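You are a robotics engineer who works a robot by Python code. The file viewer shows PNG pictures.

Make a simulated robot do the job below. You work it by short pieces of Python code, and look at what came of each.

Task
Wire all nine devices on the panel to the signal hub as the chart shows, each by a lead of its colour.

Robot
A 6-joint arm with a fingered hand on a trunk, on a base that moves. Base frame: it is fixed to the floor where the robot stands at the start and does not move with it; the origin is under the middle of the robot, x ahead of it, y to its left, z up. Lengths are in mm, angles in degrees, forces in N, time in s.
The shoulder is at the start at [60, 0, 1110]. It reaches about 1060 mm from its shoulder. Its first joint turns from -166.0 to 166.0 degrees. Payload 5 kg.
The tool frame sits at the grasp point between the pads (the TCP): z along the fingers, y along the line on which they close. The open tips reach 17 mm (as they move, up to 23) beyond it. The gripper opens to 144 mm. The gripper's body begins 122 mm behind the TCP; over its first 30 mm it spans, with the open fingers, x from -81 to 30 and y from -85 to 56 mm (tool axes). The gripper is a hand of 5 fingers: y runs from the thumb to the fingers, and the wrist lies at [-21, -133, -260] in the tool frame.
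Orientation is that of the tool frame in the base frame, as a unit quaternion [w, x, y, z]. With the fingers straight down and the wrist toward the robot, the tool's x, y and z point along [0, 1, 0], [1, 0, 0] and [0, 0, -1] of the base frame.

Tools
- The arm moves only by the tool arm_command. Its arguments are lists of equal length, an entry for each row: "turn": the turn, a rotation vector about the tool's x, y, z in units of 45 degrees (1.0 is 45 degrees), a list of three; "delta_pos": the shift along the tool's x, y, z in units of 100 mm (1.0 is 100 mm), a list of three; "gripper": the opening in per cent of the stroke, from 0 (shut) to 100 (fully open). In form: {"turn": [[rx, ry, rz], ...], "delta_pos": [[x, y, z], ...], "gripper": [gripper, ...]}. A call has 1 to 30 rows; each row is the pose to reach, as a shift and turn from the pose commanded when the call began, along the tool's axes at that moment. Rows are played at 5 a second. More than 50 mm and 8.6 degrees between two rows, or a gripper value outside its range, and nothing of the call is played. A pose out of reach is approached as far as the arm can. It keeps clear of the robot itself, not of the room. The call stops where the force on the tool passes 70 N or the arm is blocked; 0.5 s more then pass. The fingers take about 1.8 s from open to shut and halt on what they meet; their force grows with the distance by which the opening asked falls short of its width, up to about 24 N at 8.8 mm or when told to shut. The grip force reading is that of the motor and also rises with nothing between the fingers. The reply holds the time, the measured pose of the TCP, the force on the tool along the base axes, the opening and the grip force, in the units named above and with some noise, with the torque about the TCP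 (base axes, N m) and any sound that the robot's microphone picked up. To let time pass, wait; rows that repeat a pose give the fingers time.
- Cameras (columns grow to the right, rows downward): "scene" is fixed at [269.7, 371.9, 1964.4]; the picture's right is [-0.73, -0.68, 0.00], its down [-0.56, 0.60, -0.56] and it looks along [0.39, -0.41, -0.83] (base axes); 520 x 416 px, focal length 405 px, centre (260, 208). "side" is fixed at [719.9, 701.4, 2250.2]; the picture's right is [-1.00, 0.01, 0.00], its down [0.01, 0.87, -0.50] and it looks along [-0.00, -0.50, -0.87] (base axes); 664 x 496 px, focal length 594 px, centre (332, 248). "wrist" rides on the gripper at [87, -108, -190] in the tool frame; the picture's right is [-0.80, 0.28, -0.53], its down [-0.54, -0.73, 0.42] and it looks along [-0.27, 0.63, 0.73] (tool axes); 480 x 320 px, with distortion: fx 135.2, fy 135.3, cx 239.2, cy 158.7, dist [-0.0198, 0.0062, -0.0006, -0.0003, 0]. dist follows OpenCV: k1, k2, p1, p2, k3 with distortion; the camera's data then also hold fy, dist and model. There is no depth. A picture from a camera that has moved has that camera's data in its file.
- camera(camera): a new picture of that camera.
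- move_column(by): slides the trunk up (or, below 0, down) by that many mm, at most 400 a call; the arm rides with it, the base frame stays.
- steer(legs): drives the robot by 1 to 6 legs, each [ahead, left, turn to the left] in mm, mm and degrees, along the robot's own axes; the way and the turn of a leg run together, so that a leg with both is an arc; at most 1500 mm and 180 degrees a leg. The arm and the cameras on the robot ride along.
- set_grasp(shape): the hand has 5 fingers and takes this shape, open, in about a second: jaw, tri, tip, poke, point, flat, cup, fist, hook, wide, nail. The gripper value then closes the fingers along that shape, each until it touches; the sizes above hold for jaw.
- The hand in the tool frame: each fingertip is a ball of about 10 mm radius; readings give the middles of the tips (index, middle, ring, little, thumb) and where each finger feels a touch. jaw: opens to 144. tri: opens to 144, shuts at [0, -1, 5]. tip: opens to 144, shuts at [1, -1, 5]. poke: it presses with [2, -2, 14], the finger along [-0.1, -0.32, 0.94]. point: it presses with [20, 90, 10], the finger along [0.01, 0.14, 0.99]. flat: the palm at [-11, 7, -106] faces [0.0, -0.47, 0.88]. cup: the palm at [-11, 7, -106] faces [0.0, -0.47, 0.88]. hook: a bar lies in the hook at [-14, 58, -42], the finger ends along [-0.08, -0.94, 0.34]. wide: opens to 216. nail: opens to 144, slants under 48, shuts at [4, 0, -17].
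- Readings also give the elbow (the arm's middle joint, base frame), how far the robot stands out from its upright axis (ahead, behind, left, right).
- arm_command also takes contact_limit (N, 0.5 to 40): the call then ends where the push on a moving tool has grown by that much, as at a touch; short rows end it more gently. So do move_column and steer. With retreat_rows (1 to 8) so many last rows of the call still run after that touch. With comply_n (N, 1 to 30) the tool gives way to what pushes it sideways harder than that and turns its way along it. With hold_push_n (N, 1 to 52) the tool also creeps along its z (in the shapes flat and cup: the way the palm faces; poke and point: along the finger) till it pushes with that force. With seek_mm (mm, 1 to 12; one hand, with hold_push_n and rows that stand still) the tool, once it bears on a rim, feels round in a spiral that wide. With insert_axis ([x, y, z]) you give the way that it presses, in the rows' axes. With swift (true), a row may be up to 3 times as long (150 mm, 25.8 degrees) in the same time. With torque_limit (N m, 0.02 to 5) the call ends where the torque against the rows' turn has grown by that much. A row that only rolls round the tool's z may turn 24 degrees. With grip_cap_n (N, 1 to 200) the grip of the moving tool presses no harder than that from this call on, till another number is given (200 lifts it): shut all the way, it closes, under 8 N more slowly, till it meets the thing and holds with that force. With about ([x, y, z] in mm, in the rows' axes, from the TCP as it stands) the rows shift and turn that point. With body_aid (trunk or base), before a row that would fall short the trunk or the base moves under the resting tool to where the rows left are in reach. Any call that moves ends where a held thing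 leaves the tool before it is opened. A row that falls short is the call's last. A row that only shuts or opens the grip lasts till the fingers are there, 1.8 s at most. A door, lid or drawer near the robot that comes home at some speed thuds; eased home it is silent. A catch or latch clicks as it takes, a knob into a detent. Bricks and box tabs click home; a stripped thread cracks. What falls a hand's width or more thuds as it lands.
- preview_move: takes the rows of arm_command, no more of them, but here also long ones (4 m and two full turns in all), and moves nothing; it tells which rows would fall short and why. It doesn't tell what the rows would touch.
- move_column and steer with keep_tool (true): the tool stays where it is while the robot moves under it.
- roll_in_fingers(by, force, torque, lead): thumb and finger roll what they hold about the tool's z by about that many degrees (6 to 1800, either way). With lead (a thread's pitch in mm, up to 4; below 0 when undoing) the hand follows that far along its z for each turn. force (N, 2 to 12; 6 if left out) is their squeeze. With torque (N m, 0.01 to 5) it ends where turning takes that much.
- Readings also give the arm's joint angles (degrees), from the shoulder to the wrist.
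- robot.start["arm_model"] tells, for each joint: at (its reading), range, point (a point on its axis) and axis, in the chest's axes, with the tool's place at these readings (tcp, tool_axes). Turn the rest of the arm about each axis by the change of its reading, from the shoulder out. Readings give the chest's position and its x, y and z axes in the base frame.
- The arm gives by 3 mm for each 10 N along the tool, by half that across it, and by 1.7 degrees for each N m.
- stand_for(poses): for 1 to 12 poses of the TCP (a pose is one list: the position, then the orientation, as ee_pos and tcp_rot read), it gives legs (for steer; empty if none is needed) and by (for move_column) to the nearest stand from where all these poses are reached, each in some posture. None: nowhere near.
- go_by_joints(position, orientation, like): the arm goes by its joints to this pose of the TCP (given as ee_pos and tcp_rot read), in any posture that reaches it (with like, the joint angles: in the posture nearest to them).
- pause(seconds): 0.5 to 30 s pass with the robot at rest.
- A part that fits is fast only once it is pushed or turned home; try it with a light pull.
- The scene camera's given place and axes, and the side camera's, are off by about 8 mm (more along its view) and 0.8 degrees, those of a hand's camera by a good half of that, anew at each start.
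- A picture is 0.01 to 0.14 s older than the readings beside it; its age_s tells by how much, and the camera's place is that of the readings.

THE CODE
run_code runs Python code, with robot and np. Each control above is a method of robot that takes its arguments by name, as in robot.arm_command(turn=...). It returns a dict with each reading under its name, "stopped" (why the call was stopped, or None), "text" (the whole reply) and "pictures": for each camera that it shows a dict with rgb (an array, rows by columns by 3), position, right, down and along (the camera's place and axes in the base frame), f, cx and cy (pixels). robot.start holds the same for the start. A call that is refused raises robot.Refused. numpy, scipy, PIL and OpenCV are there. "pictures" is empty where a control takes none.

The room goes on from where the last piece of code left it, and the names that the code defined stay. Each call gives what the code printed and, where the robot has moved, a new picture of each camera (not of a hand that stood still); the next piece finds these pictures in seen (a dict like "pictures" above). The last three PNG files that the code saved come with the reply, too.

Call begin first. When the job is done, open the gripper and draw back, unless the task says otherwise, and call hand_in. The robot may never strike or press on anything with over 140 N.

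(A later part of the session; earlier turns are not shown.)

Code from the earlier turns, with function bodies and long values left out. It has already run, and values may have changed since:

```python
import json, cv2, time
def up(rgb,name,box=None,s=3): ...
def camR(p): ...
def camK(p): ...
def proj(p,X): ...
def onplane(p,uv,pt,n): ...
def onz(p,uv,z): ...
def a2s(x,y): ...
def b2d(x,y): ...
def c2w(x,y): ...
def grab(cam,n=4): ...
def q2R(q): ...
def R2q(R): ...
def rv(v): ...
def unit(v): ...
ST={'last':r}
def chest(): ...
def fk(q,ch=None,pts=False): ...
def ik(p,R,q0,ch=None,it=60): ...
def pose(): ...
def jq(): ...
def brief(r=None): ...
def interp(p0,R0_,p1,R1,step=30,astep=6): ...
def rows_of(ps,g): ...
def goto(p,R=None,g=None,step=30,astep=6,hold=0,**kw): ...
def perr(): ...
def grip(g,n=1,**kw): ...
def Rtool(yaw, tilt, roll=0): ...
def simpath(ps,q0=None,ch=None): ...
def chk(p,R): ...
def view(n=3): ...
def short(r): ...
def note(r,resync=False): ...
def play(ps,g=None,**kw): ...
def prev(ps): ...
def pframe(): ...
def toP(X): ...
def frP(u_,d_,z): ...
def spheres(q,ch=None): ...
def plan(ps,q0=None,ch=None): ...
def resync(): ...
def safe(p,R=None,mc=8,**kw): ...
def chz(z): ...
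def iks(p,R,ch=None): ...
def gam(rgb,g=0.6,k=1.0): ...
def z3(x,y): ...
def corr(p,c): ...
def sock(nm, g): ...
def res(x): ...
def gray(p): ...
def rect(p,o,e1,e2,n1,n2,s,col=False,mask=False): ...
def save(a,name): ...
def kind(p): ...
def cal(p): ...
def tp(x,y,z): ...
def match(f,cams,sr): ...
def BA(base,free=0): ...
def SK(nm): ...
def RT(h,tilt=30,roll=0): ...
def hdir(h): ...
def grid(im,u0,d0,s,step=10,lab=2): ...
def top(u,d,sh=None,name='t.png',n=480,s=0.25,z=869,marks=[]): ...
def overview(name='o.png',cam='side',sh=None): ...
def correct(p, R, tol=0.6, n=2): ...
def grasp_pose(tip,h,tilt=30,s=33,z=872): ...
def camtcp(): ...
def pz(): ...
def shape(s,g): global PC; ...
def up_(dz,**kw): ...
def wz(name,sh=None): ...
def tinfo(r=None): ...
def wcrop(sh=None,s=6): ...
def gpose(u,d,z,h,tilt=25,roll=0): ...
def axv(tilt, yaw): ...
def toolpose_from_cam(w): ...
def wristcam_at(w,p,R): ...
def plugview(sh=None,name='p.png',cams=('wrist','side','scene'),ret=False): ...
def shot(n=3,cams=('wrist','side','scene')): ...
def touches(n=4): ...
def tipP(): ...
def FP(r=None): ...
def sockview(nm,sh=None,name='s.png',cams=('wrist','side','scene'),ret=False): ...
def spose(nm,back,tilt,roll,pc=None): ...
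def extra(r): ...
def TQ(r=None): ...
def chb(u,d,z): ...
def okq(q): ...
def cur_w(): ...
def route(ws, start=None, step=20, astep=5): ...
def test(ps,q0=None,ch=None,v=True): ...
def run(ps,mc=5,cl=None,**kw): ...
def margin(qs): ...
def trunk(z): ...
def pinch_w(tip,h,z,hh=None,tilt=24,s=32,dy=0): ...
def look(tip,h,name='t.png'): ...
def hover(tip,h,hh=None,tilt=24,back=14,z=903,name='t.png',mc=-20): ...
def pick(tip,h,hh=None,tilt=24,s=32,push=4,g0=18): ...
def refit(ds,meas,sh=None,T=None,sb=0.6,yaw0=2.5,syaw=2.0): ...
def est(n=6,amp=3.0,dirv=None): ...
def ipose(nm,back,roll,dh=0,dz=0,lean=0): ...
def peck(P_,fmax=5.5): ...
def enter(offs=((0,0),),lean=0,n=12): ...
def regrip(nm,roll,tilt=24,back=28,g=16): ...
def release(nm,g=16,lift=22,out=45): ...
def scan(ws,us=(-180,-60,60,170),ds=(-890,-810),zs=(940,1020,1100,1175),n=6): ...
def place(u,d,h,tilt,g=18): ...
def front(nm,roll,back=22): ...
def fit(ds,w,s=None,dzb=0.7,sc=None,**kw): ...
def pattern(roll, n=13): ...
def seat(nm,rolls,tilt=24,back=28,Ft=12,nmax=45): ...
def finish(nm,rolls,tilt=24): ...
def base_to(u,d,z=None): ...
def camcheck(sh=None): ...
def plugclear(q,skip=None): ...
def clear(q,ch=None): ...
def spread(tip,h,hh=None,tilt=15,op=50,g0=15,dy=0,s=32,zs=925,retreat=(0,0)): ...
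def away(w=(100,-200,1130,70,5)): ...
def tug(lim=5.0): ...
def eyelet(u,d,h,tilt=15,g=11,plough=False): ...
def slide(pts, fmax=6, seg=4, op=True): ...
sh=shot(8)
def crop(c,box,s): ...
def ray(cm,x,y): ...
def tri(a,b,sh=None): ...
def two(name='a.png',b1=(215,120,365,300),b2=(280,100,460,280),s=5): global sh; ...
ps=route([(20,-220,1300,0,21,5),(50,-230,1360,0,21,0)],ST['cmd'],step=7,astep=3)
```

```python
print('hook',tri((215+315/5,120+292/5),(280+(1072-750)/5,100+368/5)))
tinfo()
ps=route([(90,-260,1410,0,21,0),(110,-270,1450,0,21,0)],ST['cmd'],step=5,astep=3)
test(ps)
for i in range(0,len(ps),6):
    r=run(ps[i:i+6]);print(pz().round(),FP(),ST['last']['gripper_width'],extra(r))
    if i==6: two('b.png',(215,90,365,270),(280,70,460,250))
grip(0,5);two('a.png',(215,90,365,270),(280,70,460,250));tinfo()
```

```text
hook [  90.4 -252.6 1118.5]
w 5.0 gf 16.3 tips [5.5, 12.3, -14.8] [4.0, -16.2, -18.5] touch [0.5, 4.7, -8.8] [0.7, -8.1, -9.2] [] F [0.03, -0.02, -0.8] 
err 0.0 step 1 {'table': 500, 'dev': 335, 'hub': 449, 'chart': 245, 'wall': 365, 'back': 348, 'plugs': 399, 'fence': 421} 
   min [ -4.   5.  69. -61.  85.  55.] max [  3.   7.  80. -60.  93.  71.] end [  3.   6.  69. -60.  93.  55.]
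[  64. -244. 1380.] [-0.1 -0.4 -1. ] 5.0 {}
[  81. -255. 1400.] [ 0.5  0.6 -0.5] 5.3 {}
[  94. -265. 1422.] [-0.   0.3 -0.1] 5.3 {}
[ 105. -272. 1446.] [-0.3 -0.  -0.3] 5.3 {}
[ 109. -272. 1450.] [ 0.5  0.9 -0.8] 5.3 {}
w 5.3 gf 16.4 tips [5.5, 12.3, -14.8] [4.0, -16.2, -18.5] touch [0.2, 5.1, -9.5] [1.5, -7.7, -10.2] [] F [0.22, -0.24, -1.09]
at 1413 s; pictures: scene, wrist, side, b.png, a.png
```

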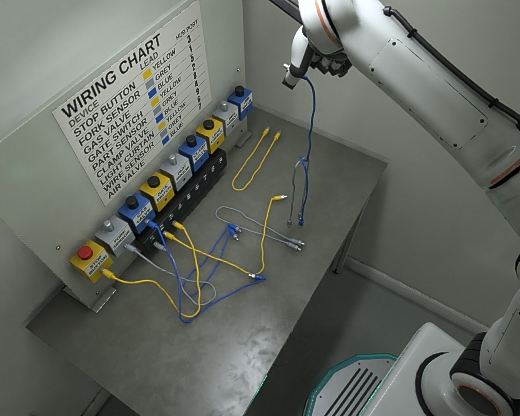

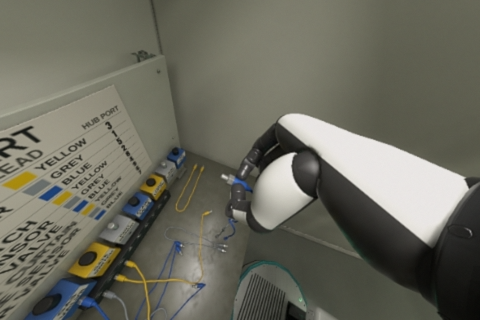

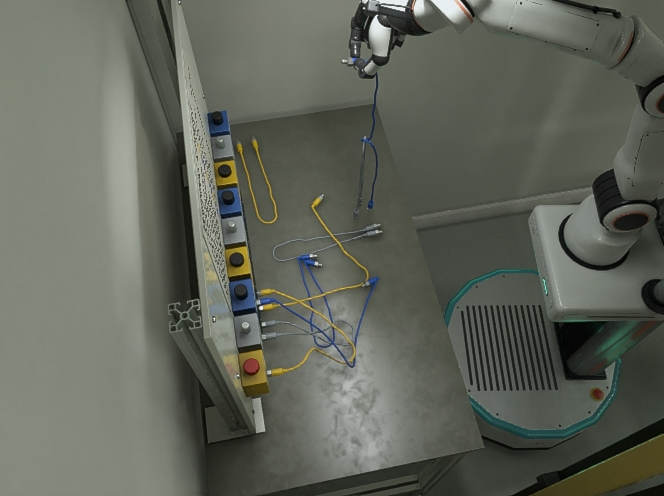

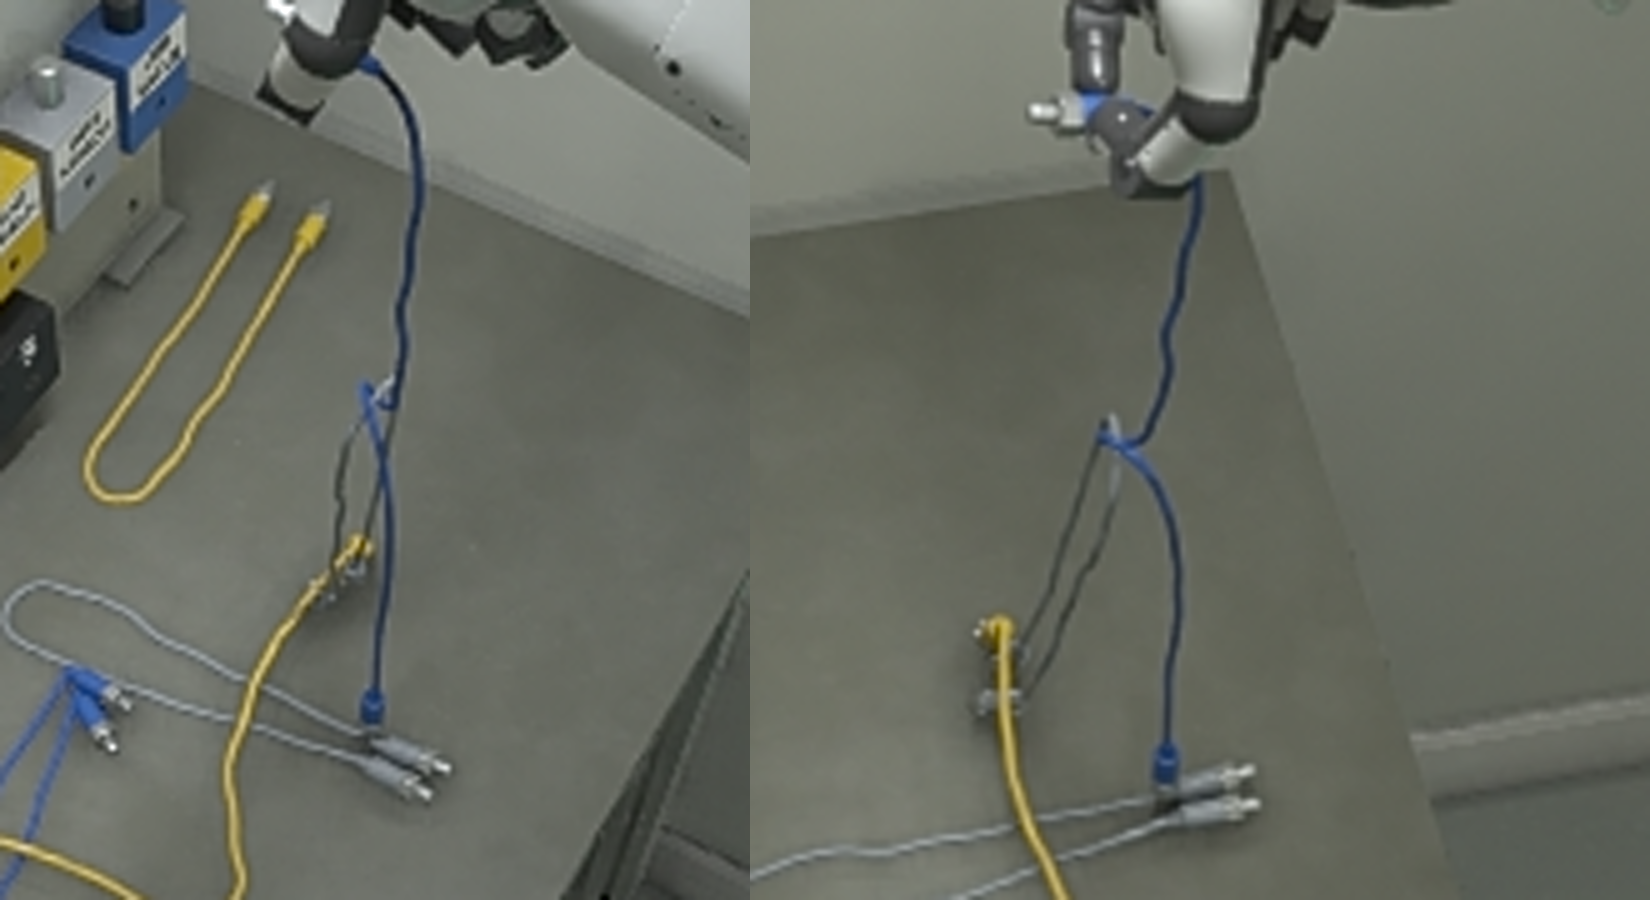

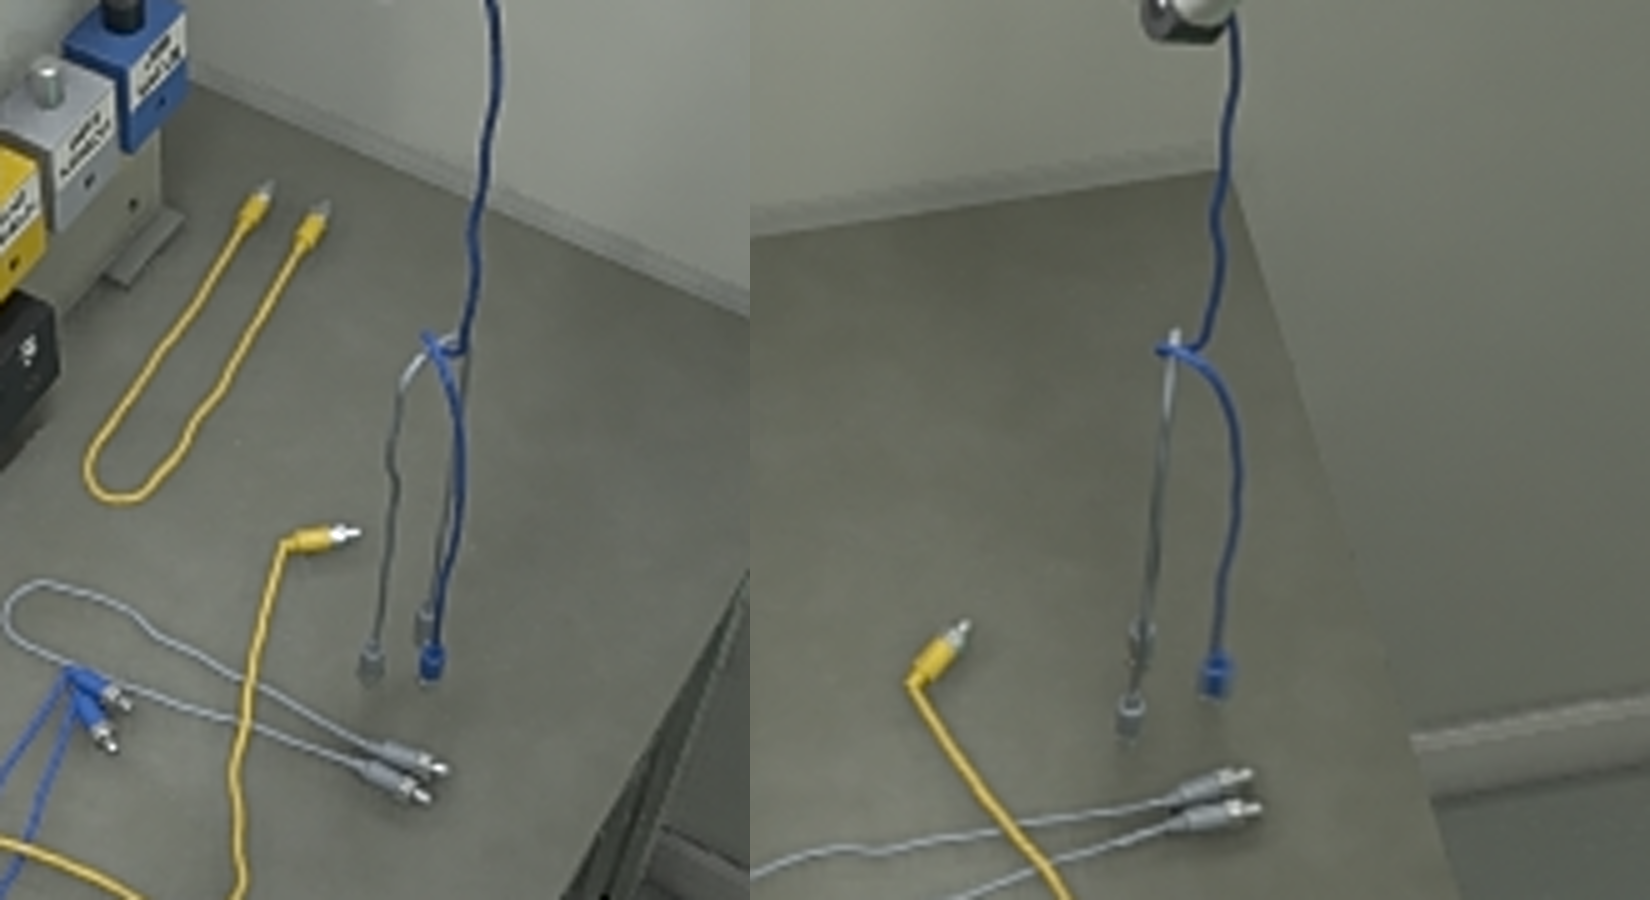

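```python
S1=lambda x,y:(215+x/5,90+y/5);S2=lambda x,y:(280+(x-750)/5,70+y/5)
print('hook',tri(S1(430,337),S2(1163,350)),'g near',tri(S1(371,662),S2(1130,718)),'g far',tri(S1(426,625),S2(1142,637)),'blue',tri(S1(432,662),S2(1216,675)))
ps=route([(110,-265,1465,0,21,0),(250,-245,1465,20,21,0),(400,-235,1465,40,21,0)],ST['cmd'],step=7,astep=2)
qs,ok,c=test(ps)
lay=[(400,-235,1465,40,21,0),(400,-235,1430,40,21,0),(350,-215,1395,40,21,0),(270,-190,1335,35,21,0),(170,-160,1240,25,21,5),(95,-140,1115,12,21,15),(15,-125,1040,5,21,25),(-40,-110,945,0,21,33)]
test(route(lay,step=12,astep=3),qs[-1])
if ok and min(c.values())>15:
    run(ps);grip(0,8);two('a.png',(270,40,420,220),(280,0,460,180));tinfo()
```

```text
hook [ 116.2 -298.1 1201.1] g near [ 103.6 -291.5  915.7] g far [ 144.2 -307.7  922.9] blue [  94.3 -333.1  961. ]
err 57.2 step 12 {'table': 569, 'dev': 395, 'hub': 545, 'chart': 256, 'wall': 78, 'back': 359, 'plugs': 512, 'fence': 426} 
   min [  3.   7.  10. -61.  83. -16.] max [ 39.  43.  67. -11. 103.  54.] end [ 39.  42.  19. -11.  94. -16.]
err 51.0 step 10 {'table': 59, 'dev': 91, 'hub': 101, 'chart': 123, 'wall': 66, 'back': 226, 'plugs': 65, 'fence': 438} 
   min [ -1.  21.  16. -30.  42. -16.] max [39. 46. 85. -9. 93. 85.] end [ -1.  42.  85. -16.  42.  85.]
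at 1413 s; pictures: none, as the robot has not moved
```

```python
ws=[(110,-265,1455,0,21,0),(250,-245,1455,20,21,0),(400,-235,1455,40,21,0)]+lay[1:]
for b in [(0,-815),(60,-815),(120,-830)]:
    ch=chb(b[0],b[1],1175);q0,e=ik(*gpose(*ws[0]),jq(),ch);print(b);test(route(ws,step=12,astep=3),q0,ch)
    p,R=ipose('h4',-5,33);q,e=ik(p,R,[-10,40,0,80,-25,50,90],chb(b[0],b[1],1110));print(q.round(),e)
```

```text
(0, -815)
err 0.0 step 4 {'table': 59, 'dev': 91, 'hub': 101, 'chart': 123, 'wall': 41, 'back': 226, 'fence': 543} 
   min [-15.  -9.  58. -70.  35. -12.] max [ 35.  31. 105.  -6. 103. 109.] end [-15.  31. 103. -23.  35. 109.]
[-15.  40.   0.  80. -24.  55.  99.] 0.018931545580939225
(60, -815)
err 0.0 step 4 {'table': 59, 'dev': 91, 'hub': 101, 'chart': 123, 'wall': 41, 'back': 226, 'fence': 573} 
   min [-22.  -9.  68. -76.  37.  -6.] max [ 30.  32. 105.  -8. 111. 116.] end [-21.  32. 101. -26.  37. 116.]
[-20.  41.   0.  78. -26.  57. 105.] 0.0003805576581092378
(120, -830)
err 0.0 step 4 {'table': 59, 'dev': 91, 'hub': 101, 'chart': 123, 'wall': 41, 'back': 226, 'fence': 573} 
   min [-30.  -8.  73. -82.  42.   2.] max [ 23.  36. 102. -13. 118. 121.] end [-27.  36.  95. -28.  42. 121.]
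[-25.  45.   0.  70. -29.  62. 108.] 0.010987677095955013
at 1413 s; pictures: none, as the robot has not moved
```

```python
up_(12,step=4)
base_to(20,-822)
ps=route([(110,-265,1465,0,21,0),(250,-245,1465,20,21,0),(385,-235,1465,40,21,0)],ST['cmd'],step=7,astep=2)
qs,ok,c=test(ps)
if ok and min(c.values())>15:
    run(ps);grip(0,10);two('a.png',(270,60,420,240),(280,30,460,210));tinfo()
```

```text
base [  24.1 -823.5    0. ] 0.5  {}
err 0.0 step 2 {'table': 600, 'dev': 407, 'hub': 545, 'chart': 242, 'wall': 56, 'back': 343, 'plugs': 518, 'fence': 554} 
   min [-19.  -7.  60. -76.  77.  -9.] max [ 31.  11.  81. -11. 111.  63.] end [ 31.  11.  60. -11.  82.  -9.]
w 5.3 gf 16.5 tips [5.5, 12.3, -14.8] [4.0, -16.2, -18.5] touch [0.5, 4.7, -8.9] [1.0, -8.2, -10.3] [] F [0.02, 0.24, -1.05]
at 1433 s; pictures: scene, wrist, side, a.png
```

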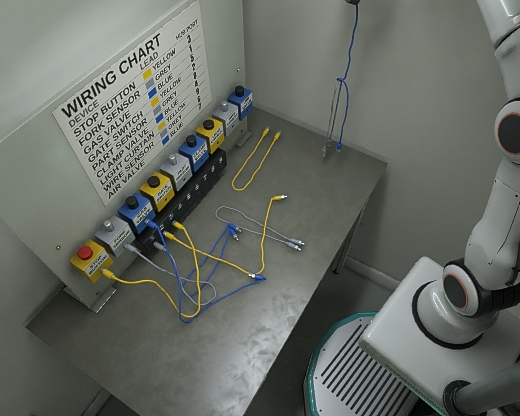

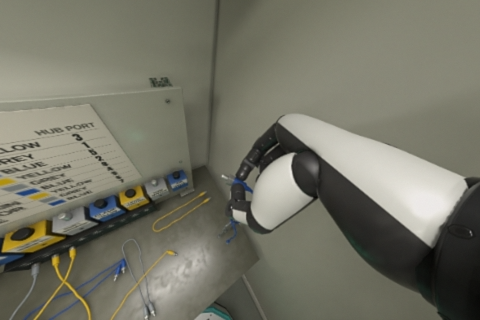

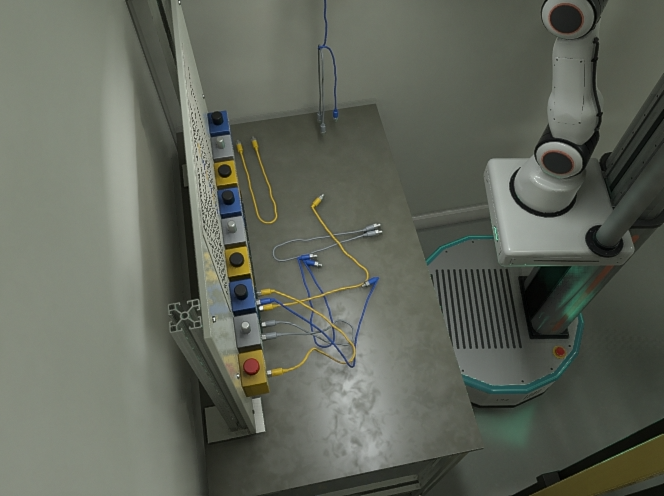

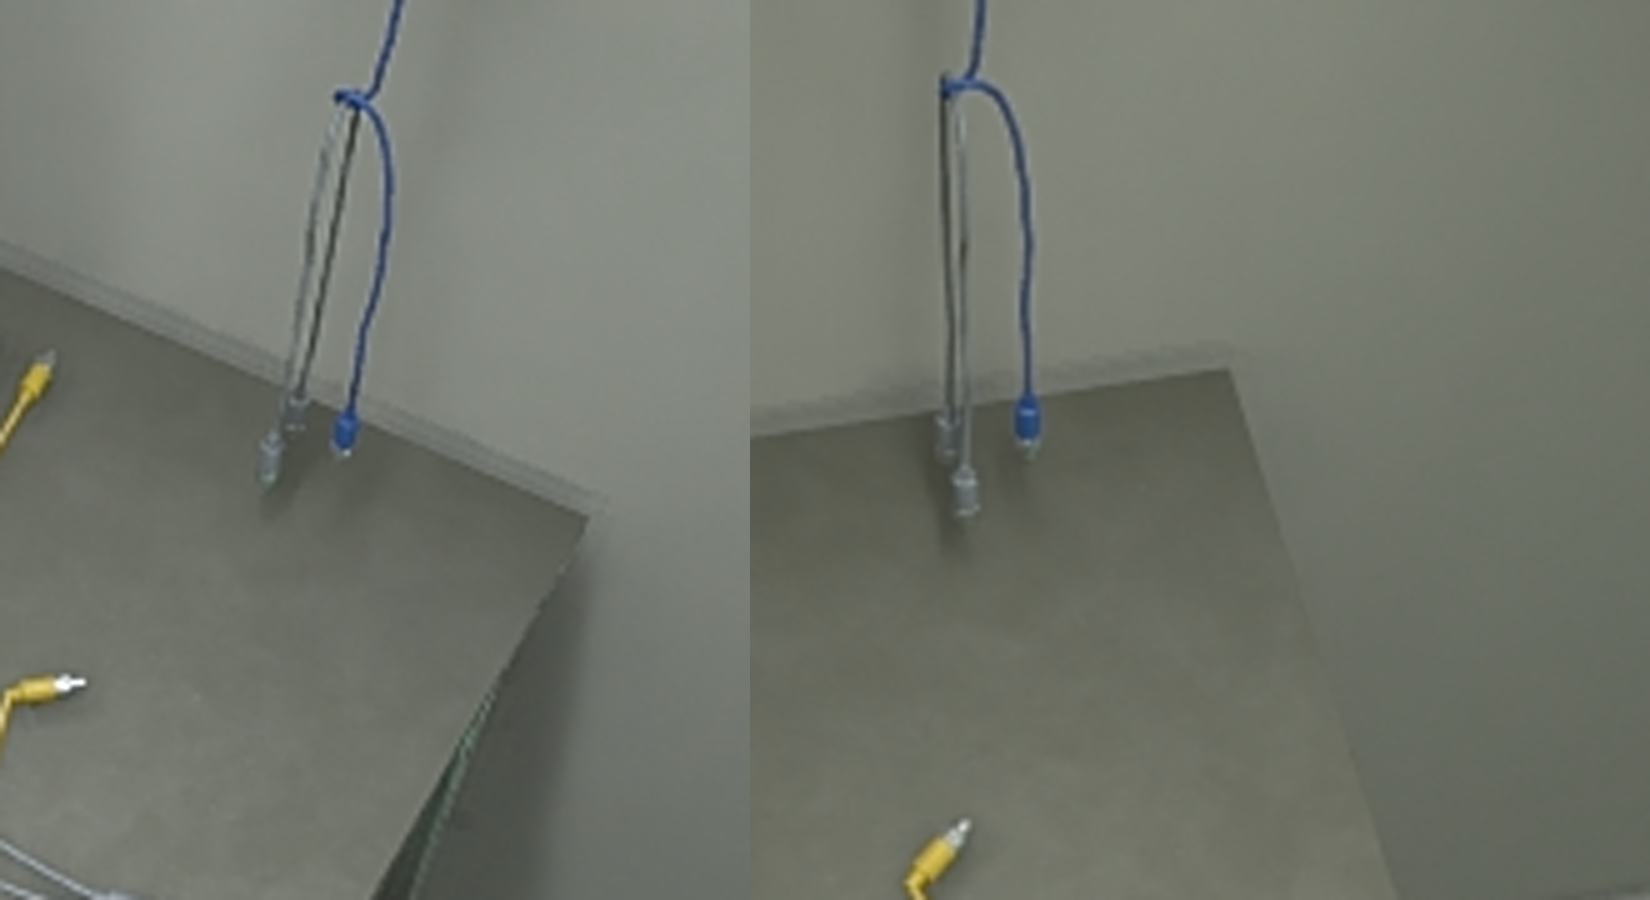

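```python
S1=lambda x,y:(270+x/5,60+y/5);S2=lambda x,y:(280+(x-750)/5,30+y/5)
print('g near',tri(S1(269,457),S2(965,490)),'g far',tri(S1(296,413),S2(945,435)),'blue',tri(S1(345,433),S2(1027,417)))
lay=[(400,-250,1465,40,21,0),(400,-250,1425,40,21,0),(365,-235,1385,40,21,0),(285,-205,1325,35,21,0),(185,-170,1235,25,21,5)]
ps=route(lay,ST['cmd'],step=7,astep=2)
run(ps);two('a.png',(215,90,365,270),(240,70,420,250));tinfo()
```

```text
g near [ 394.8 -257.9  935.7] g far [ 441.4 -254.9  932.9] blue [ 417.  -298.6  962.8]
w 5.9 gf 7.6 tips [5.3, 12.7, -16.2] [3.6, -16.3, -18.3] touch [0.4, 5.1, -9.9] [3.0, -8.0, -11.0] [] F [-0.17, 0.23, -0.33]
at 1446 s; pictures: scene, wrist, side, a.png
```

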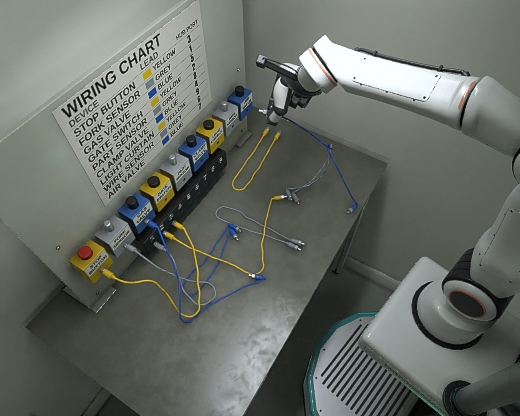

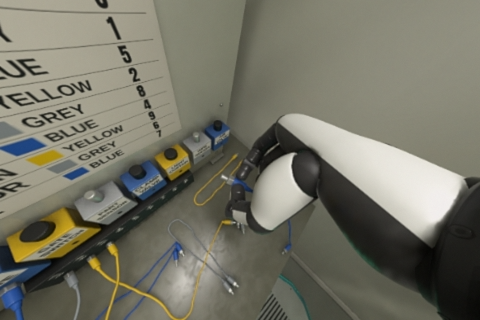

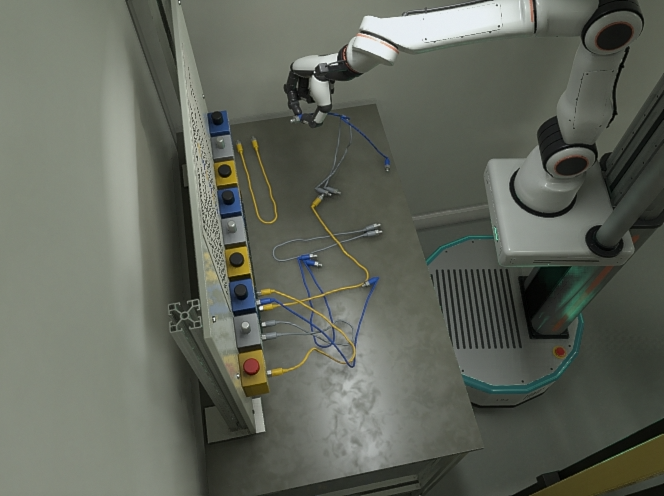

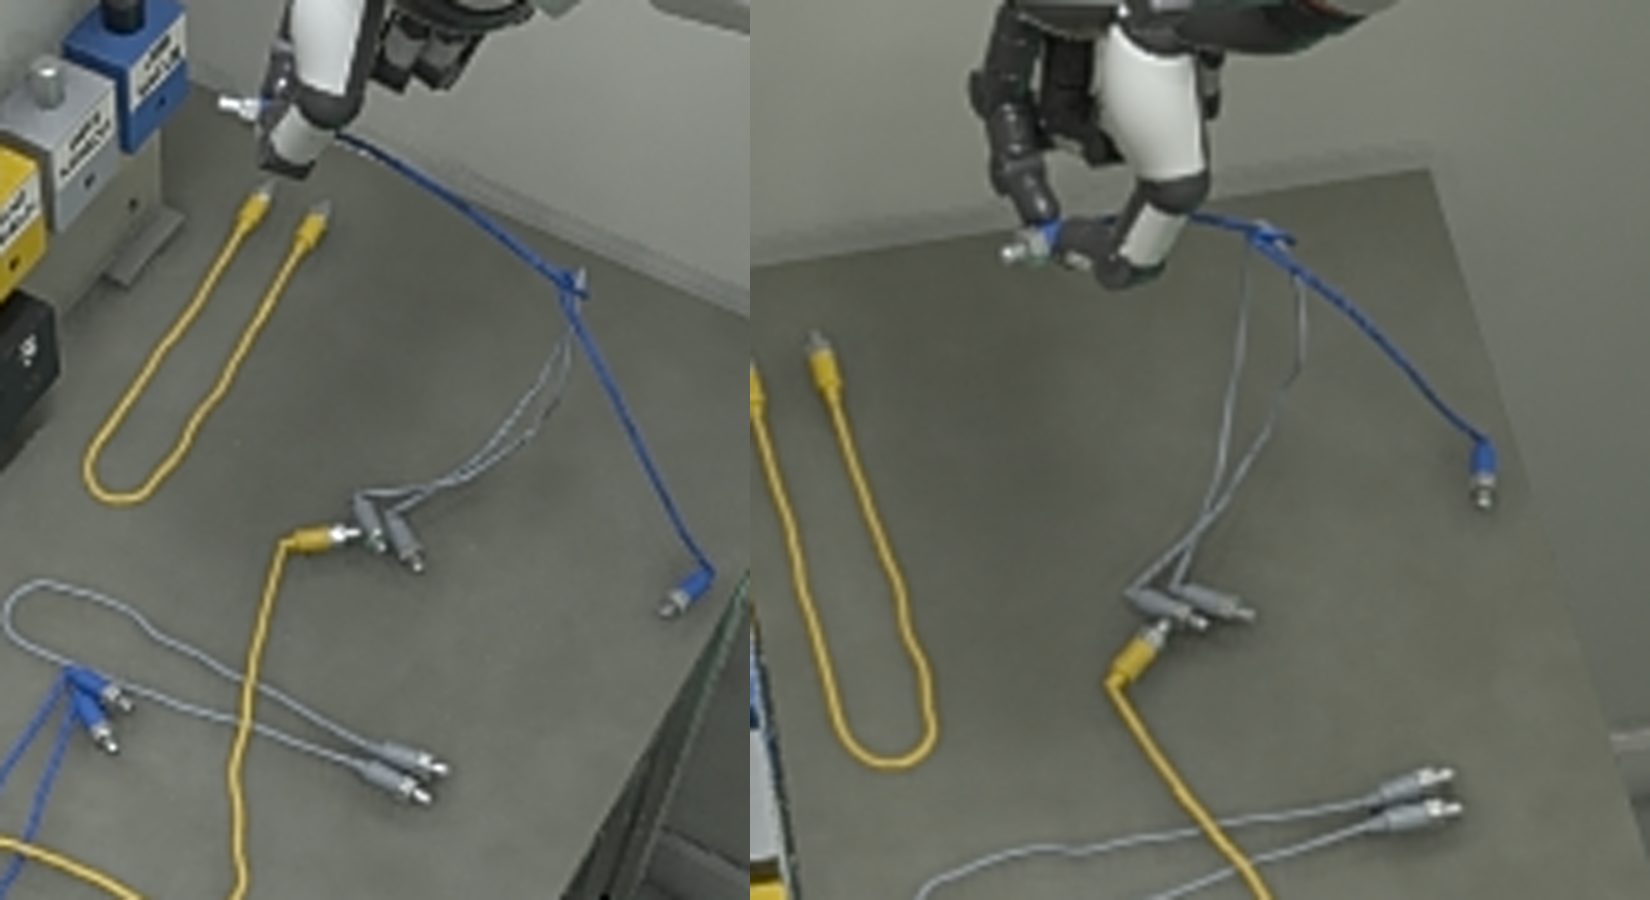

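```python
ps=route([(230,-200,1340,30,21,0),(280,-220,1450,35,21,0),(402,-215,1455,40,21,0)],ST['cmd'],step=7,astep=2)
run(ps);grip(0,10)
ps=route([(402,-215,1425,40,21,0),(350,-205,1402,40,21,0),(280,-190,1385,35,21,0),(200,-172,1355,30,21,0)],ST['cmd'],step=6,astep=2)
run(ps);two('a.png',(215,70,365,250),(240,50,420,230));tinfo()
```

```text
w 5.3 gf 7.2 tips [4.8, 11.0, -14.8] [4.6, -16.2, -18.2] touch [1.5, 4.9, -9.0] [0.7, -7.6, -9.8] [] F [-0.51, -0.7, -0.69]
at 1471 s; pictures: scene, wrist, side, a.png
```

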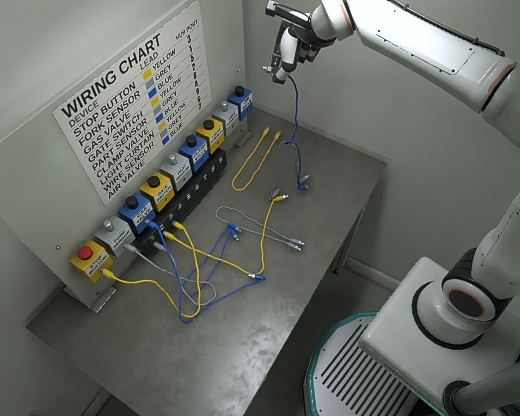

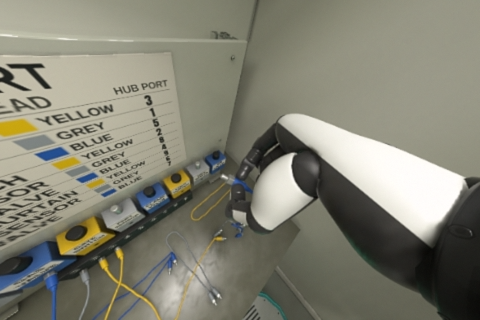

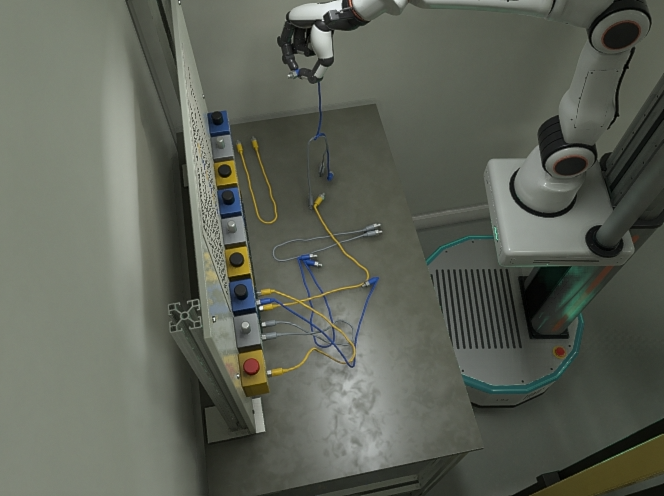

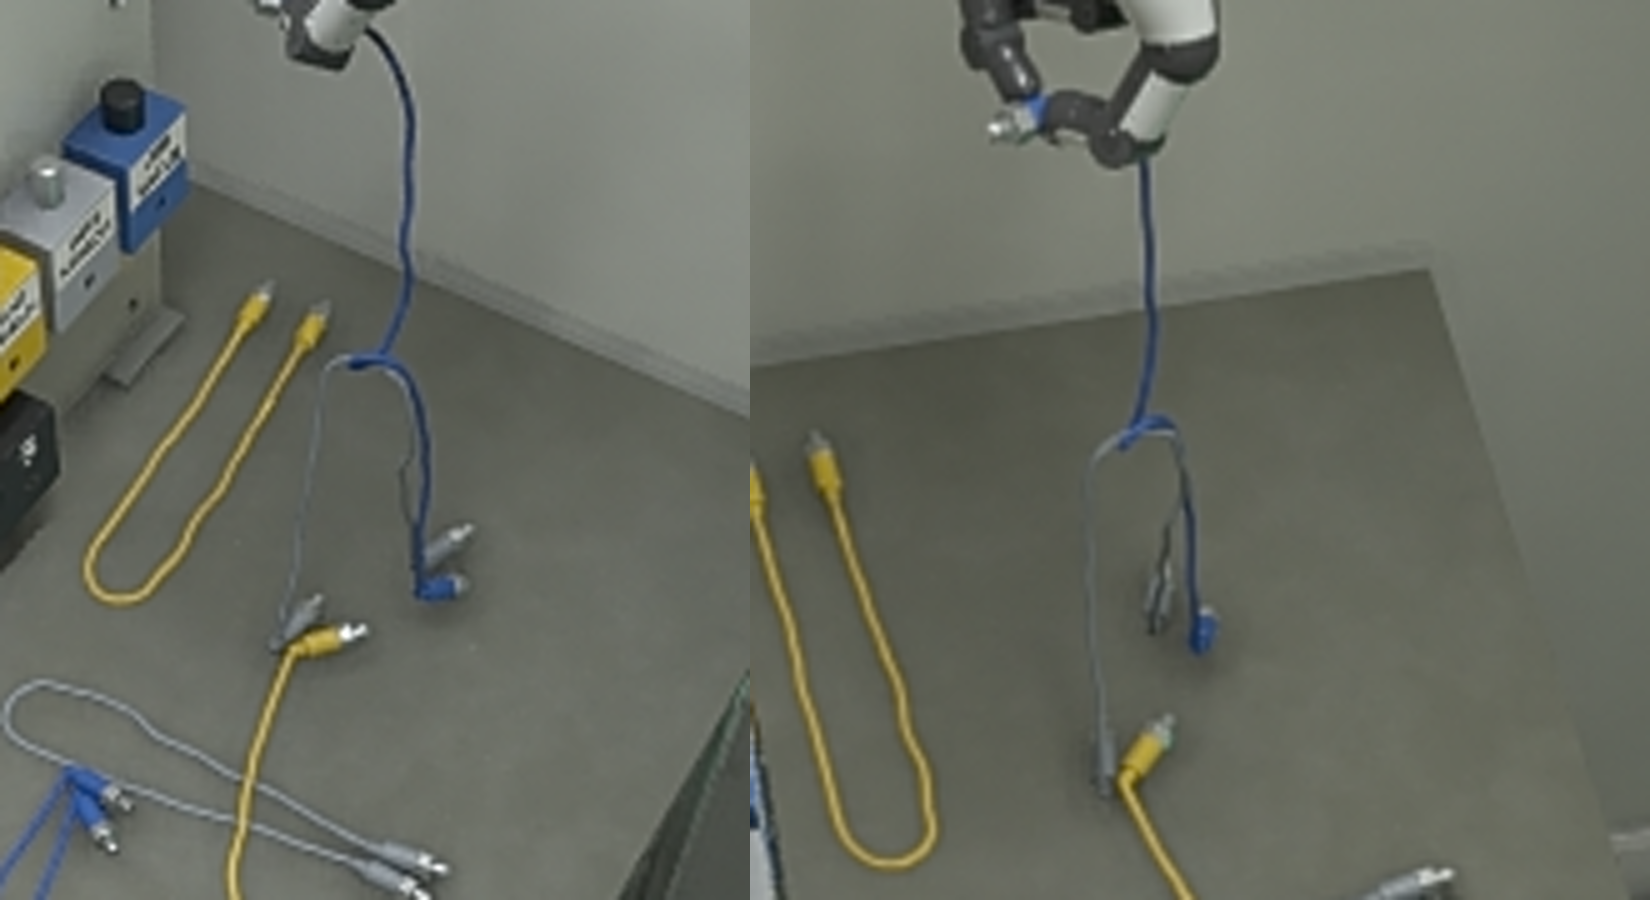

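```python
ps=route([(100,-150,1320,22,21,3),(20,-130,1250,12,21,10)],ST['cmd'],step=8,astep=2)
run(ps);two('a.png',(190,110,340,290),(240,100,420,280));tinfo()
```

```text
w 6.1 gf 7.6 tips [4.5, 11.2, -16.5] [4.6, -16.2, -18.2] touch [0.7, 5.3, -9.3] [1.0, -8.1, -10.2] [] F [-0.1, -0.06, -0.74]
at 1479 s; pictures: scene, wrist, side, a.png
```

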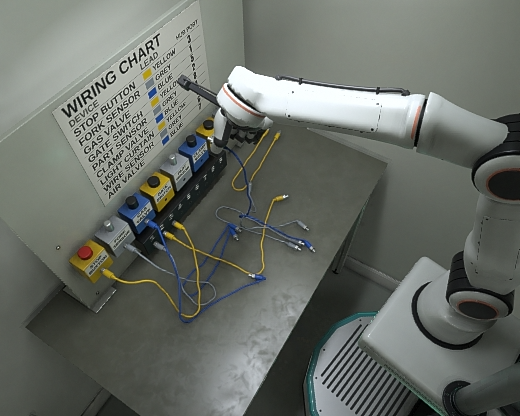

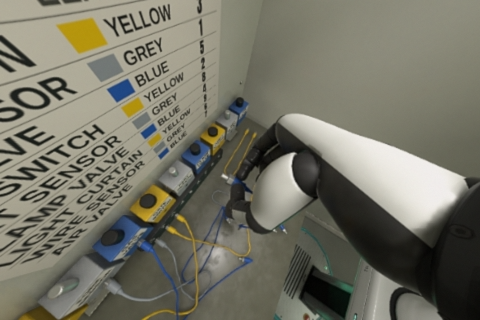

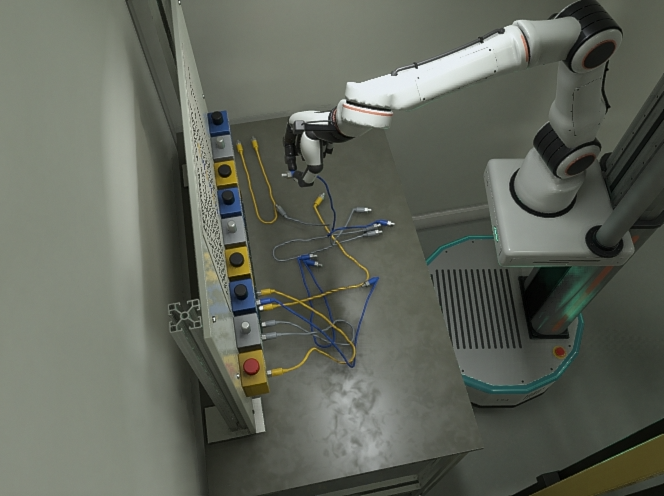

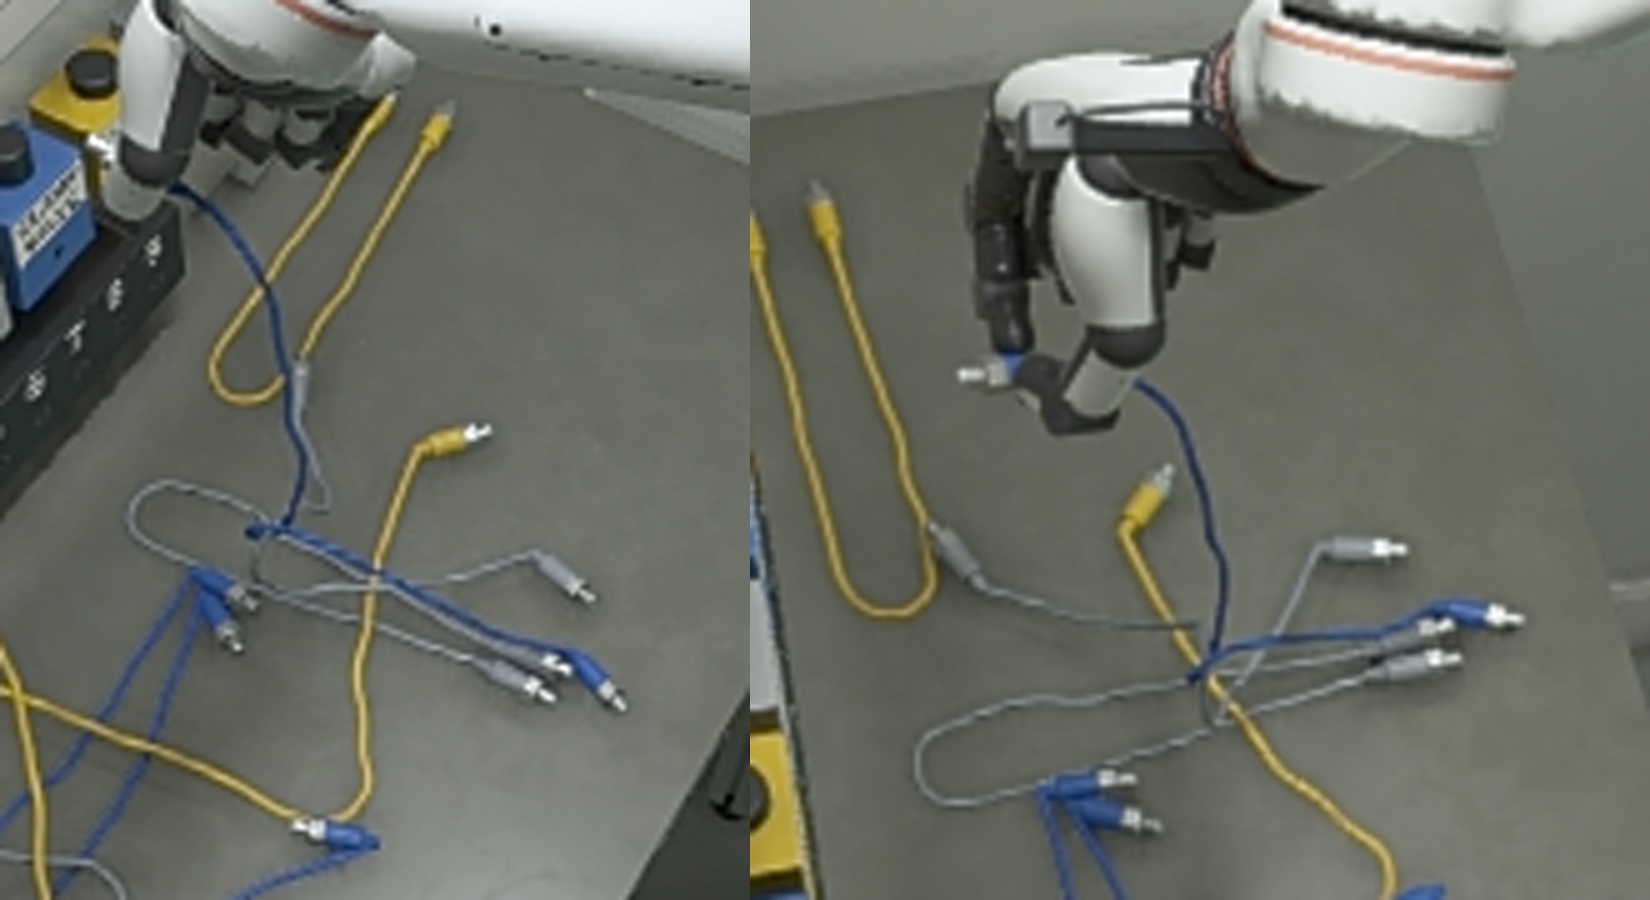

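```python
ps=route([(25,-130,1310,15,21,5),(180,-150,1320,40,21,0),(290,-150,1310,60,21,0)],ST['cmd'],step=8,astep=2)
qs,ok,c=test(ps)
run(ps);two('a.png',(215,90,365,270),(240,70,420,250));tinfo()
```

```text
err 0.0 step 4 {'table': 389, 'dev': 178, 'hub': 298, 'chart': 139, 'wall': 139, 'back': 242, 'plugs': 270, 'fence': 545} 
   min [-21.   1.  81. -56.  51. -21.] max [23. 12. 93.  8. 81. 83.] end [ 23.  12.  81.   8.  60. -21.]
w 5.8 gf 7.2 tips [4.5, 11.2, -16.5] [3.8, -16.8, -18.5] touch [0.6, 5.5, -9.1] [1.2, -7.8, -9.9] [] F [0.32, 0.16, -0.45]
at 1490 s; pictures: scene, wrist, side, a.png
```

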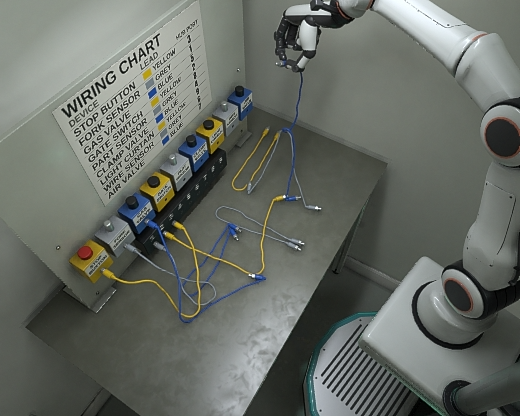

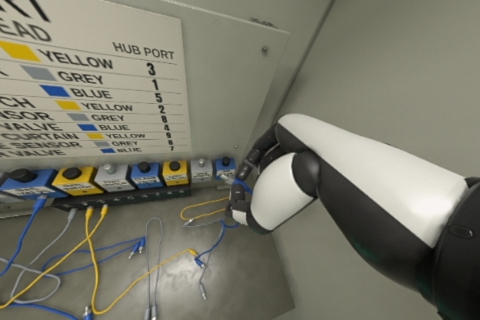

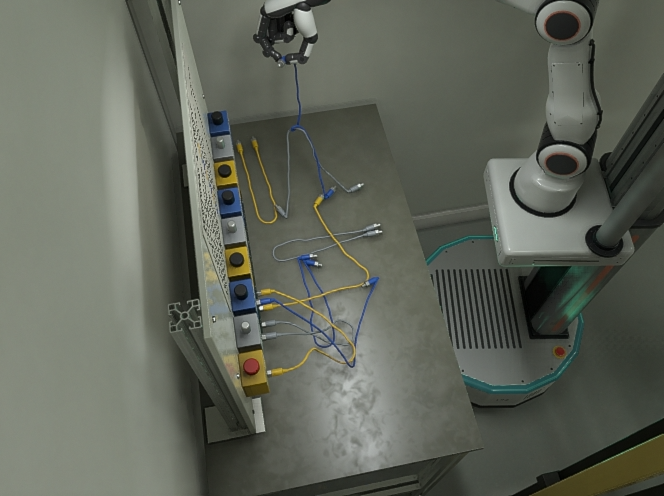

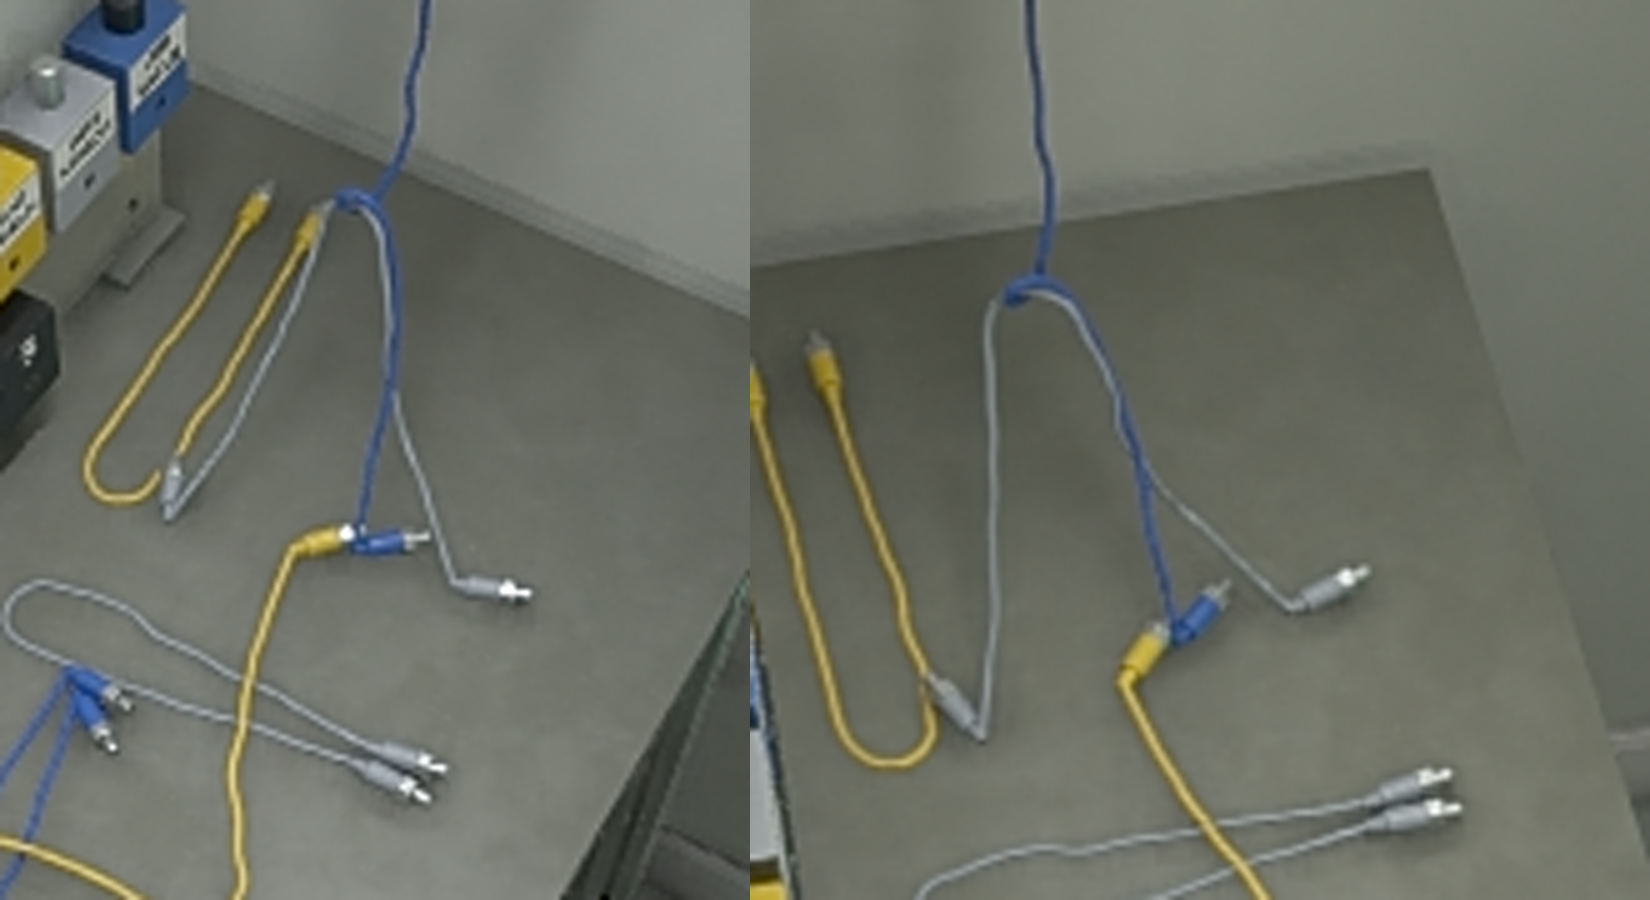

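```python
ps=route([(340,-200,1420,50,21,0),(400,-270,1450,45,21,0)],ST['cmd'],step=8,astep=2)
run(ps);grip(0,8)
lay=[(400,-270,1425,45,21,0),(400,-215,1395,45,21,0),(380,-150,1340,45,21,0),(320,-125,1270,40,21,0)]
lay2=[(240,-120,1170,30,21,5),(140,-120,1080,15,21,15),(40,-120,1020,5,21,25),(-40,-110,945,0,21,33)]
qs,ok,c=test(route(lay+lay2,ST['cmd'],step=8,astep=2))
run(route(lay,ST['cmd'],step=7,astep=2));two('a.png',(225,90,375,270),(240,70,420,250));tinfo()
```

```text
err 0.0 step 2 {'table': 59, 'dev': 91, 'hub': 101, 'chart': 123, 'wall': 37, 'back': 226, 'plugs': 65, 'fence': 557} 
   min [-18.   7.  67. -36.  37. -20.] max [ 37.  32. 103.  -1.  80. 111.] end [-18.  32. 101. -24.  37. 111.]
w 6.6 gf 7.5 tips [5.3, 11.9, -16.4] [4.5, -17.5, -17.8] touch [0.9, 3.4, -10.0] [0.8, -7.7, -9.9] [] F [-0.34, 0.04, -0.46]
at 1509 s; pictures: scene, wrist, side, a.png
```

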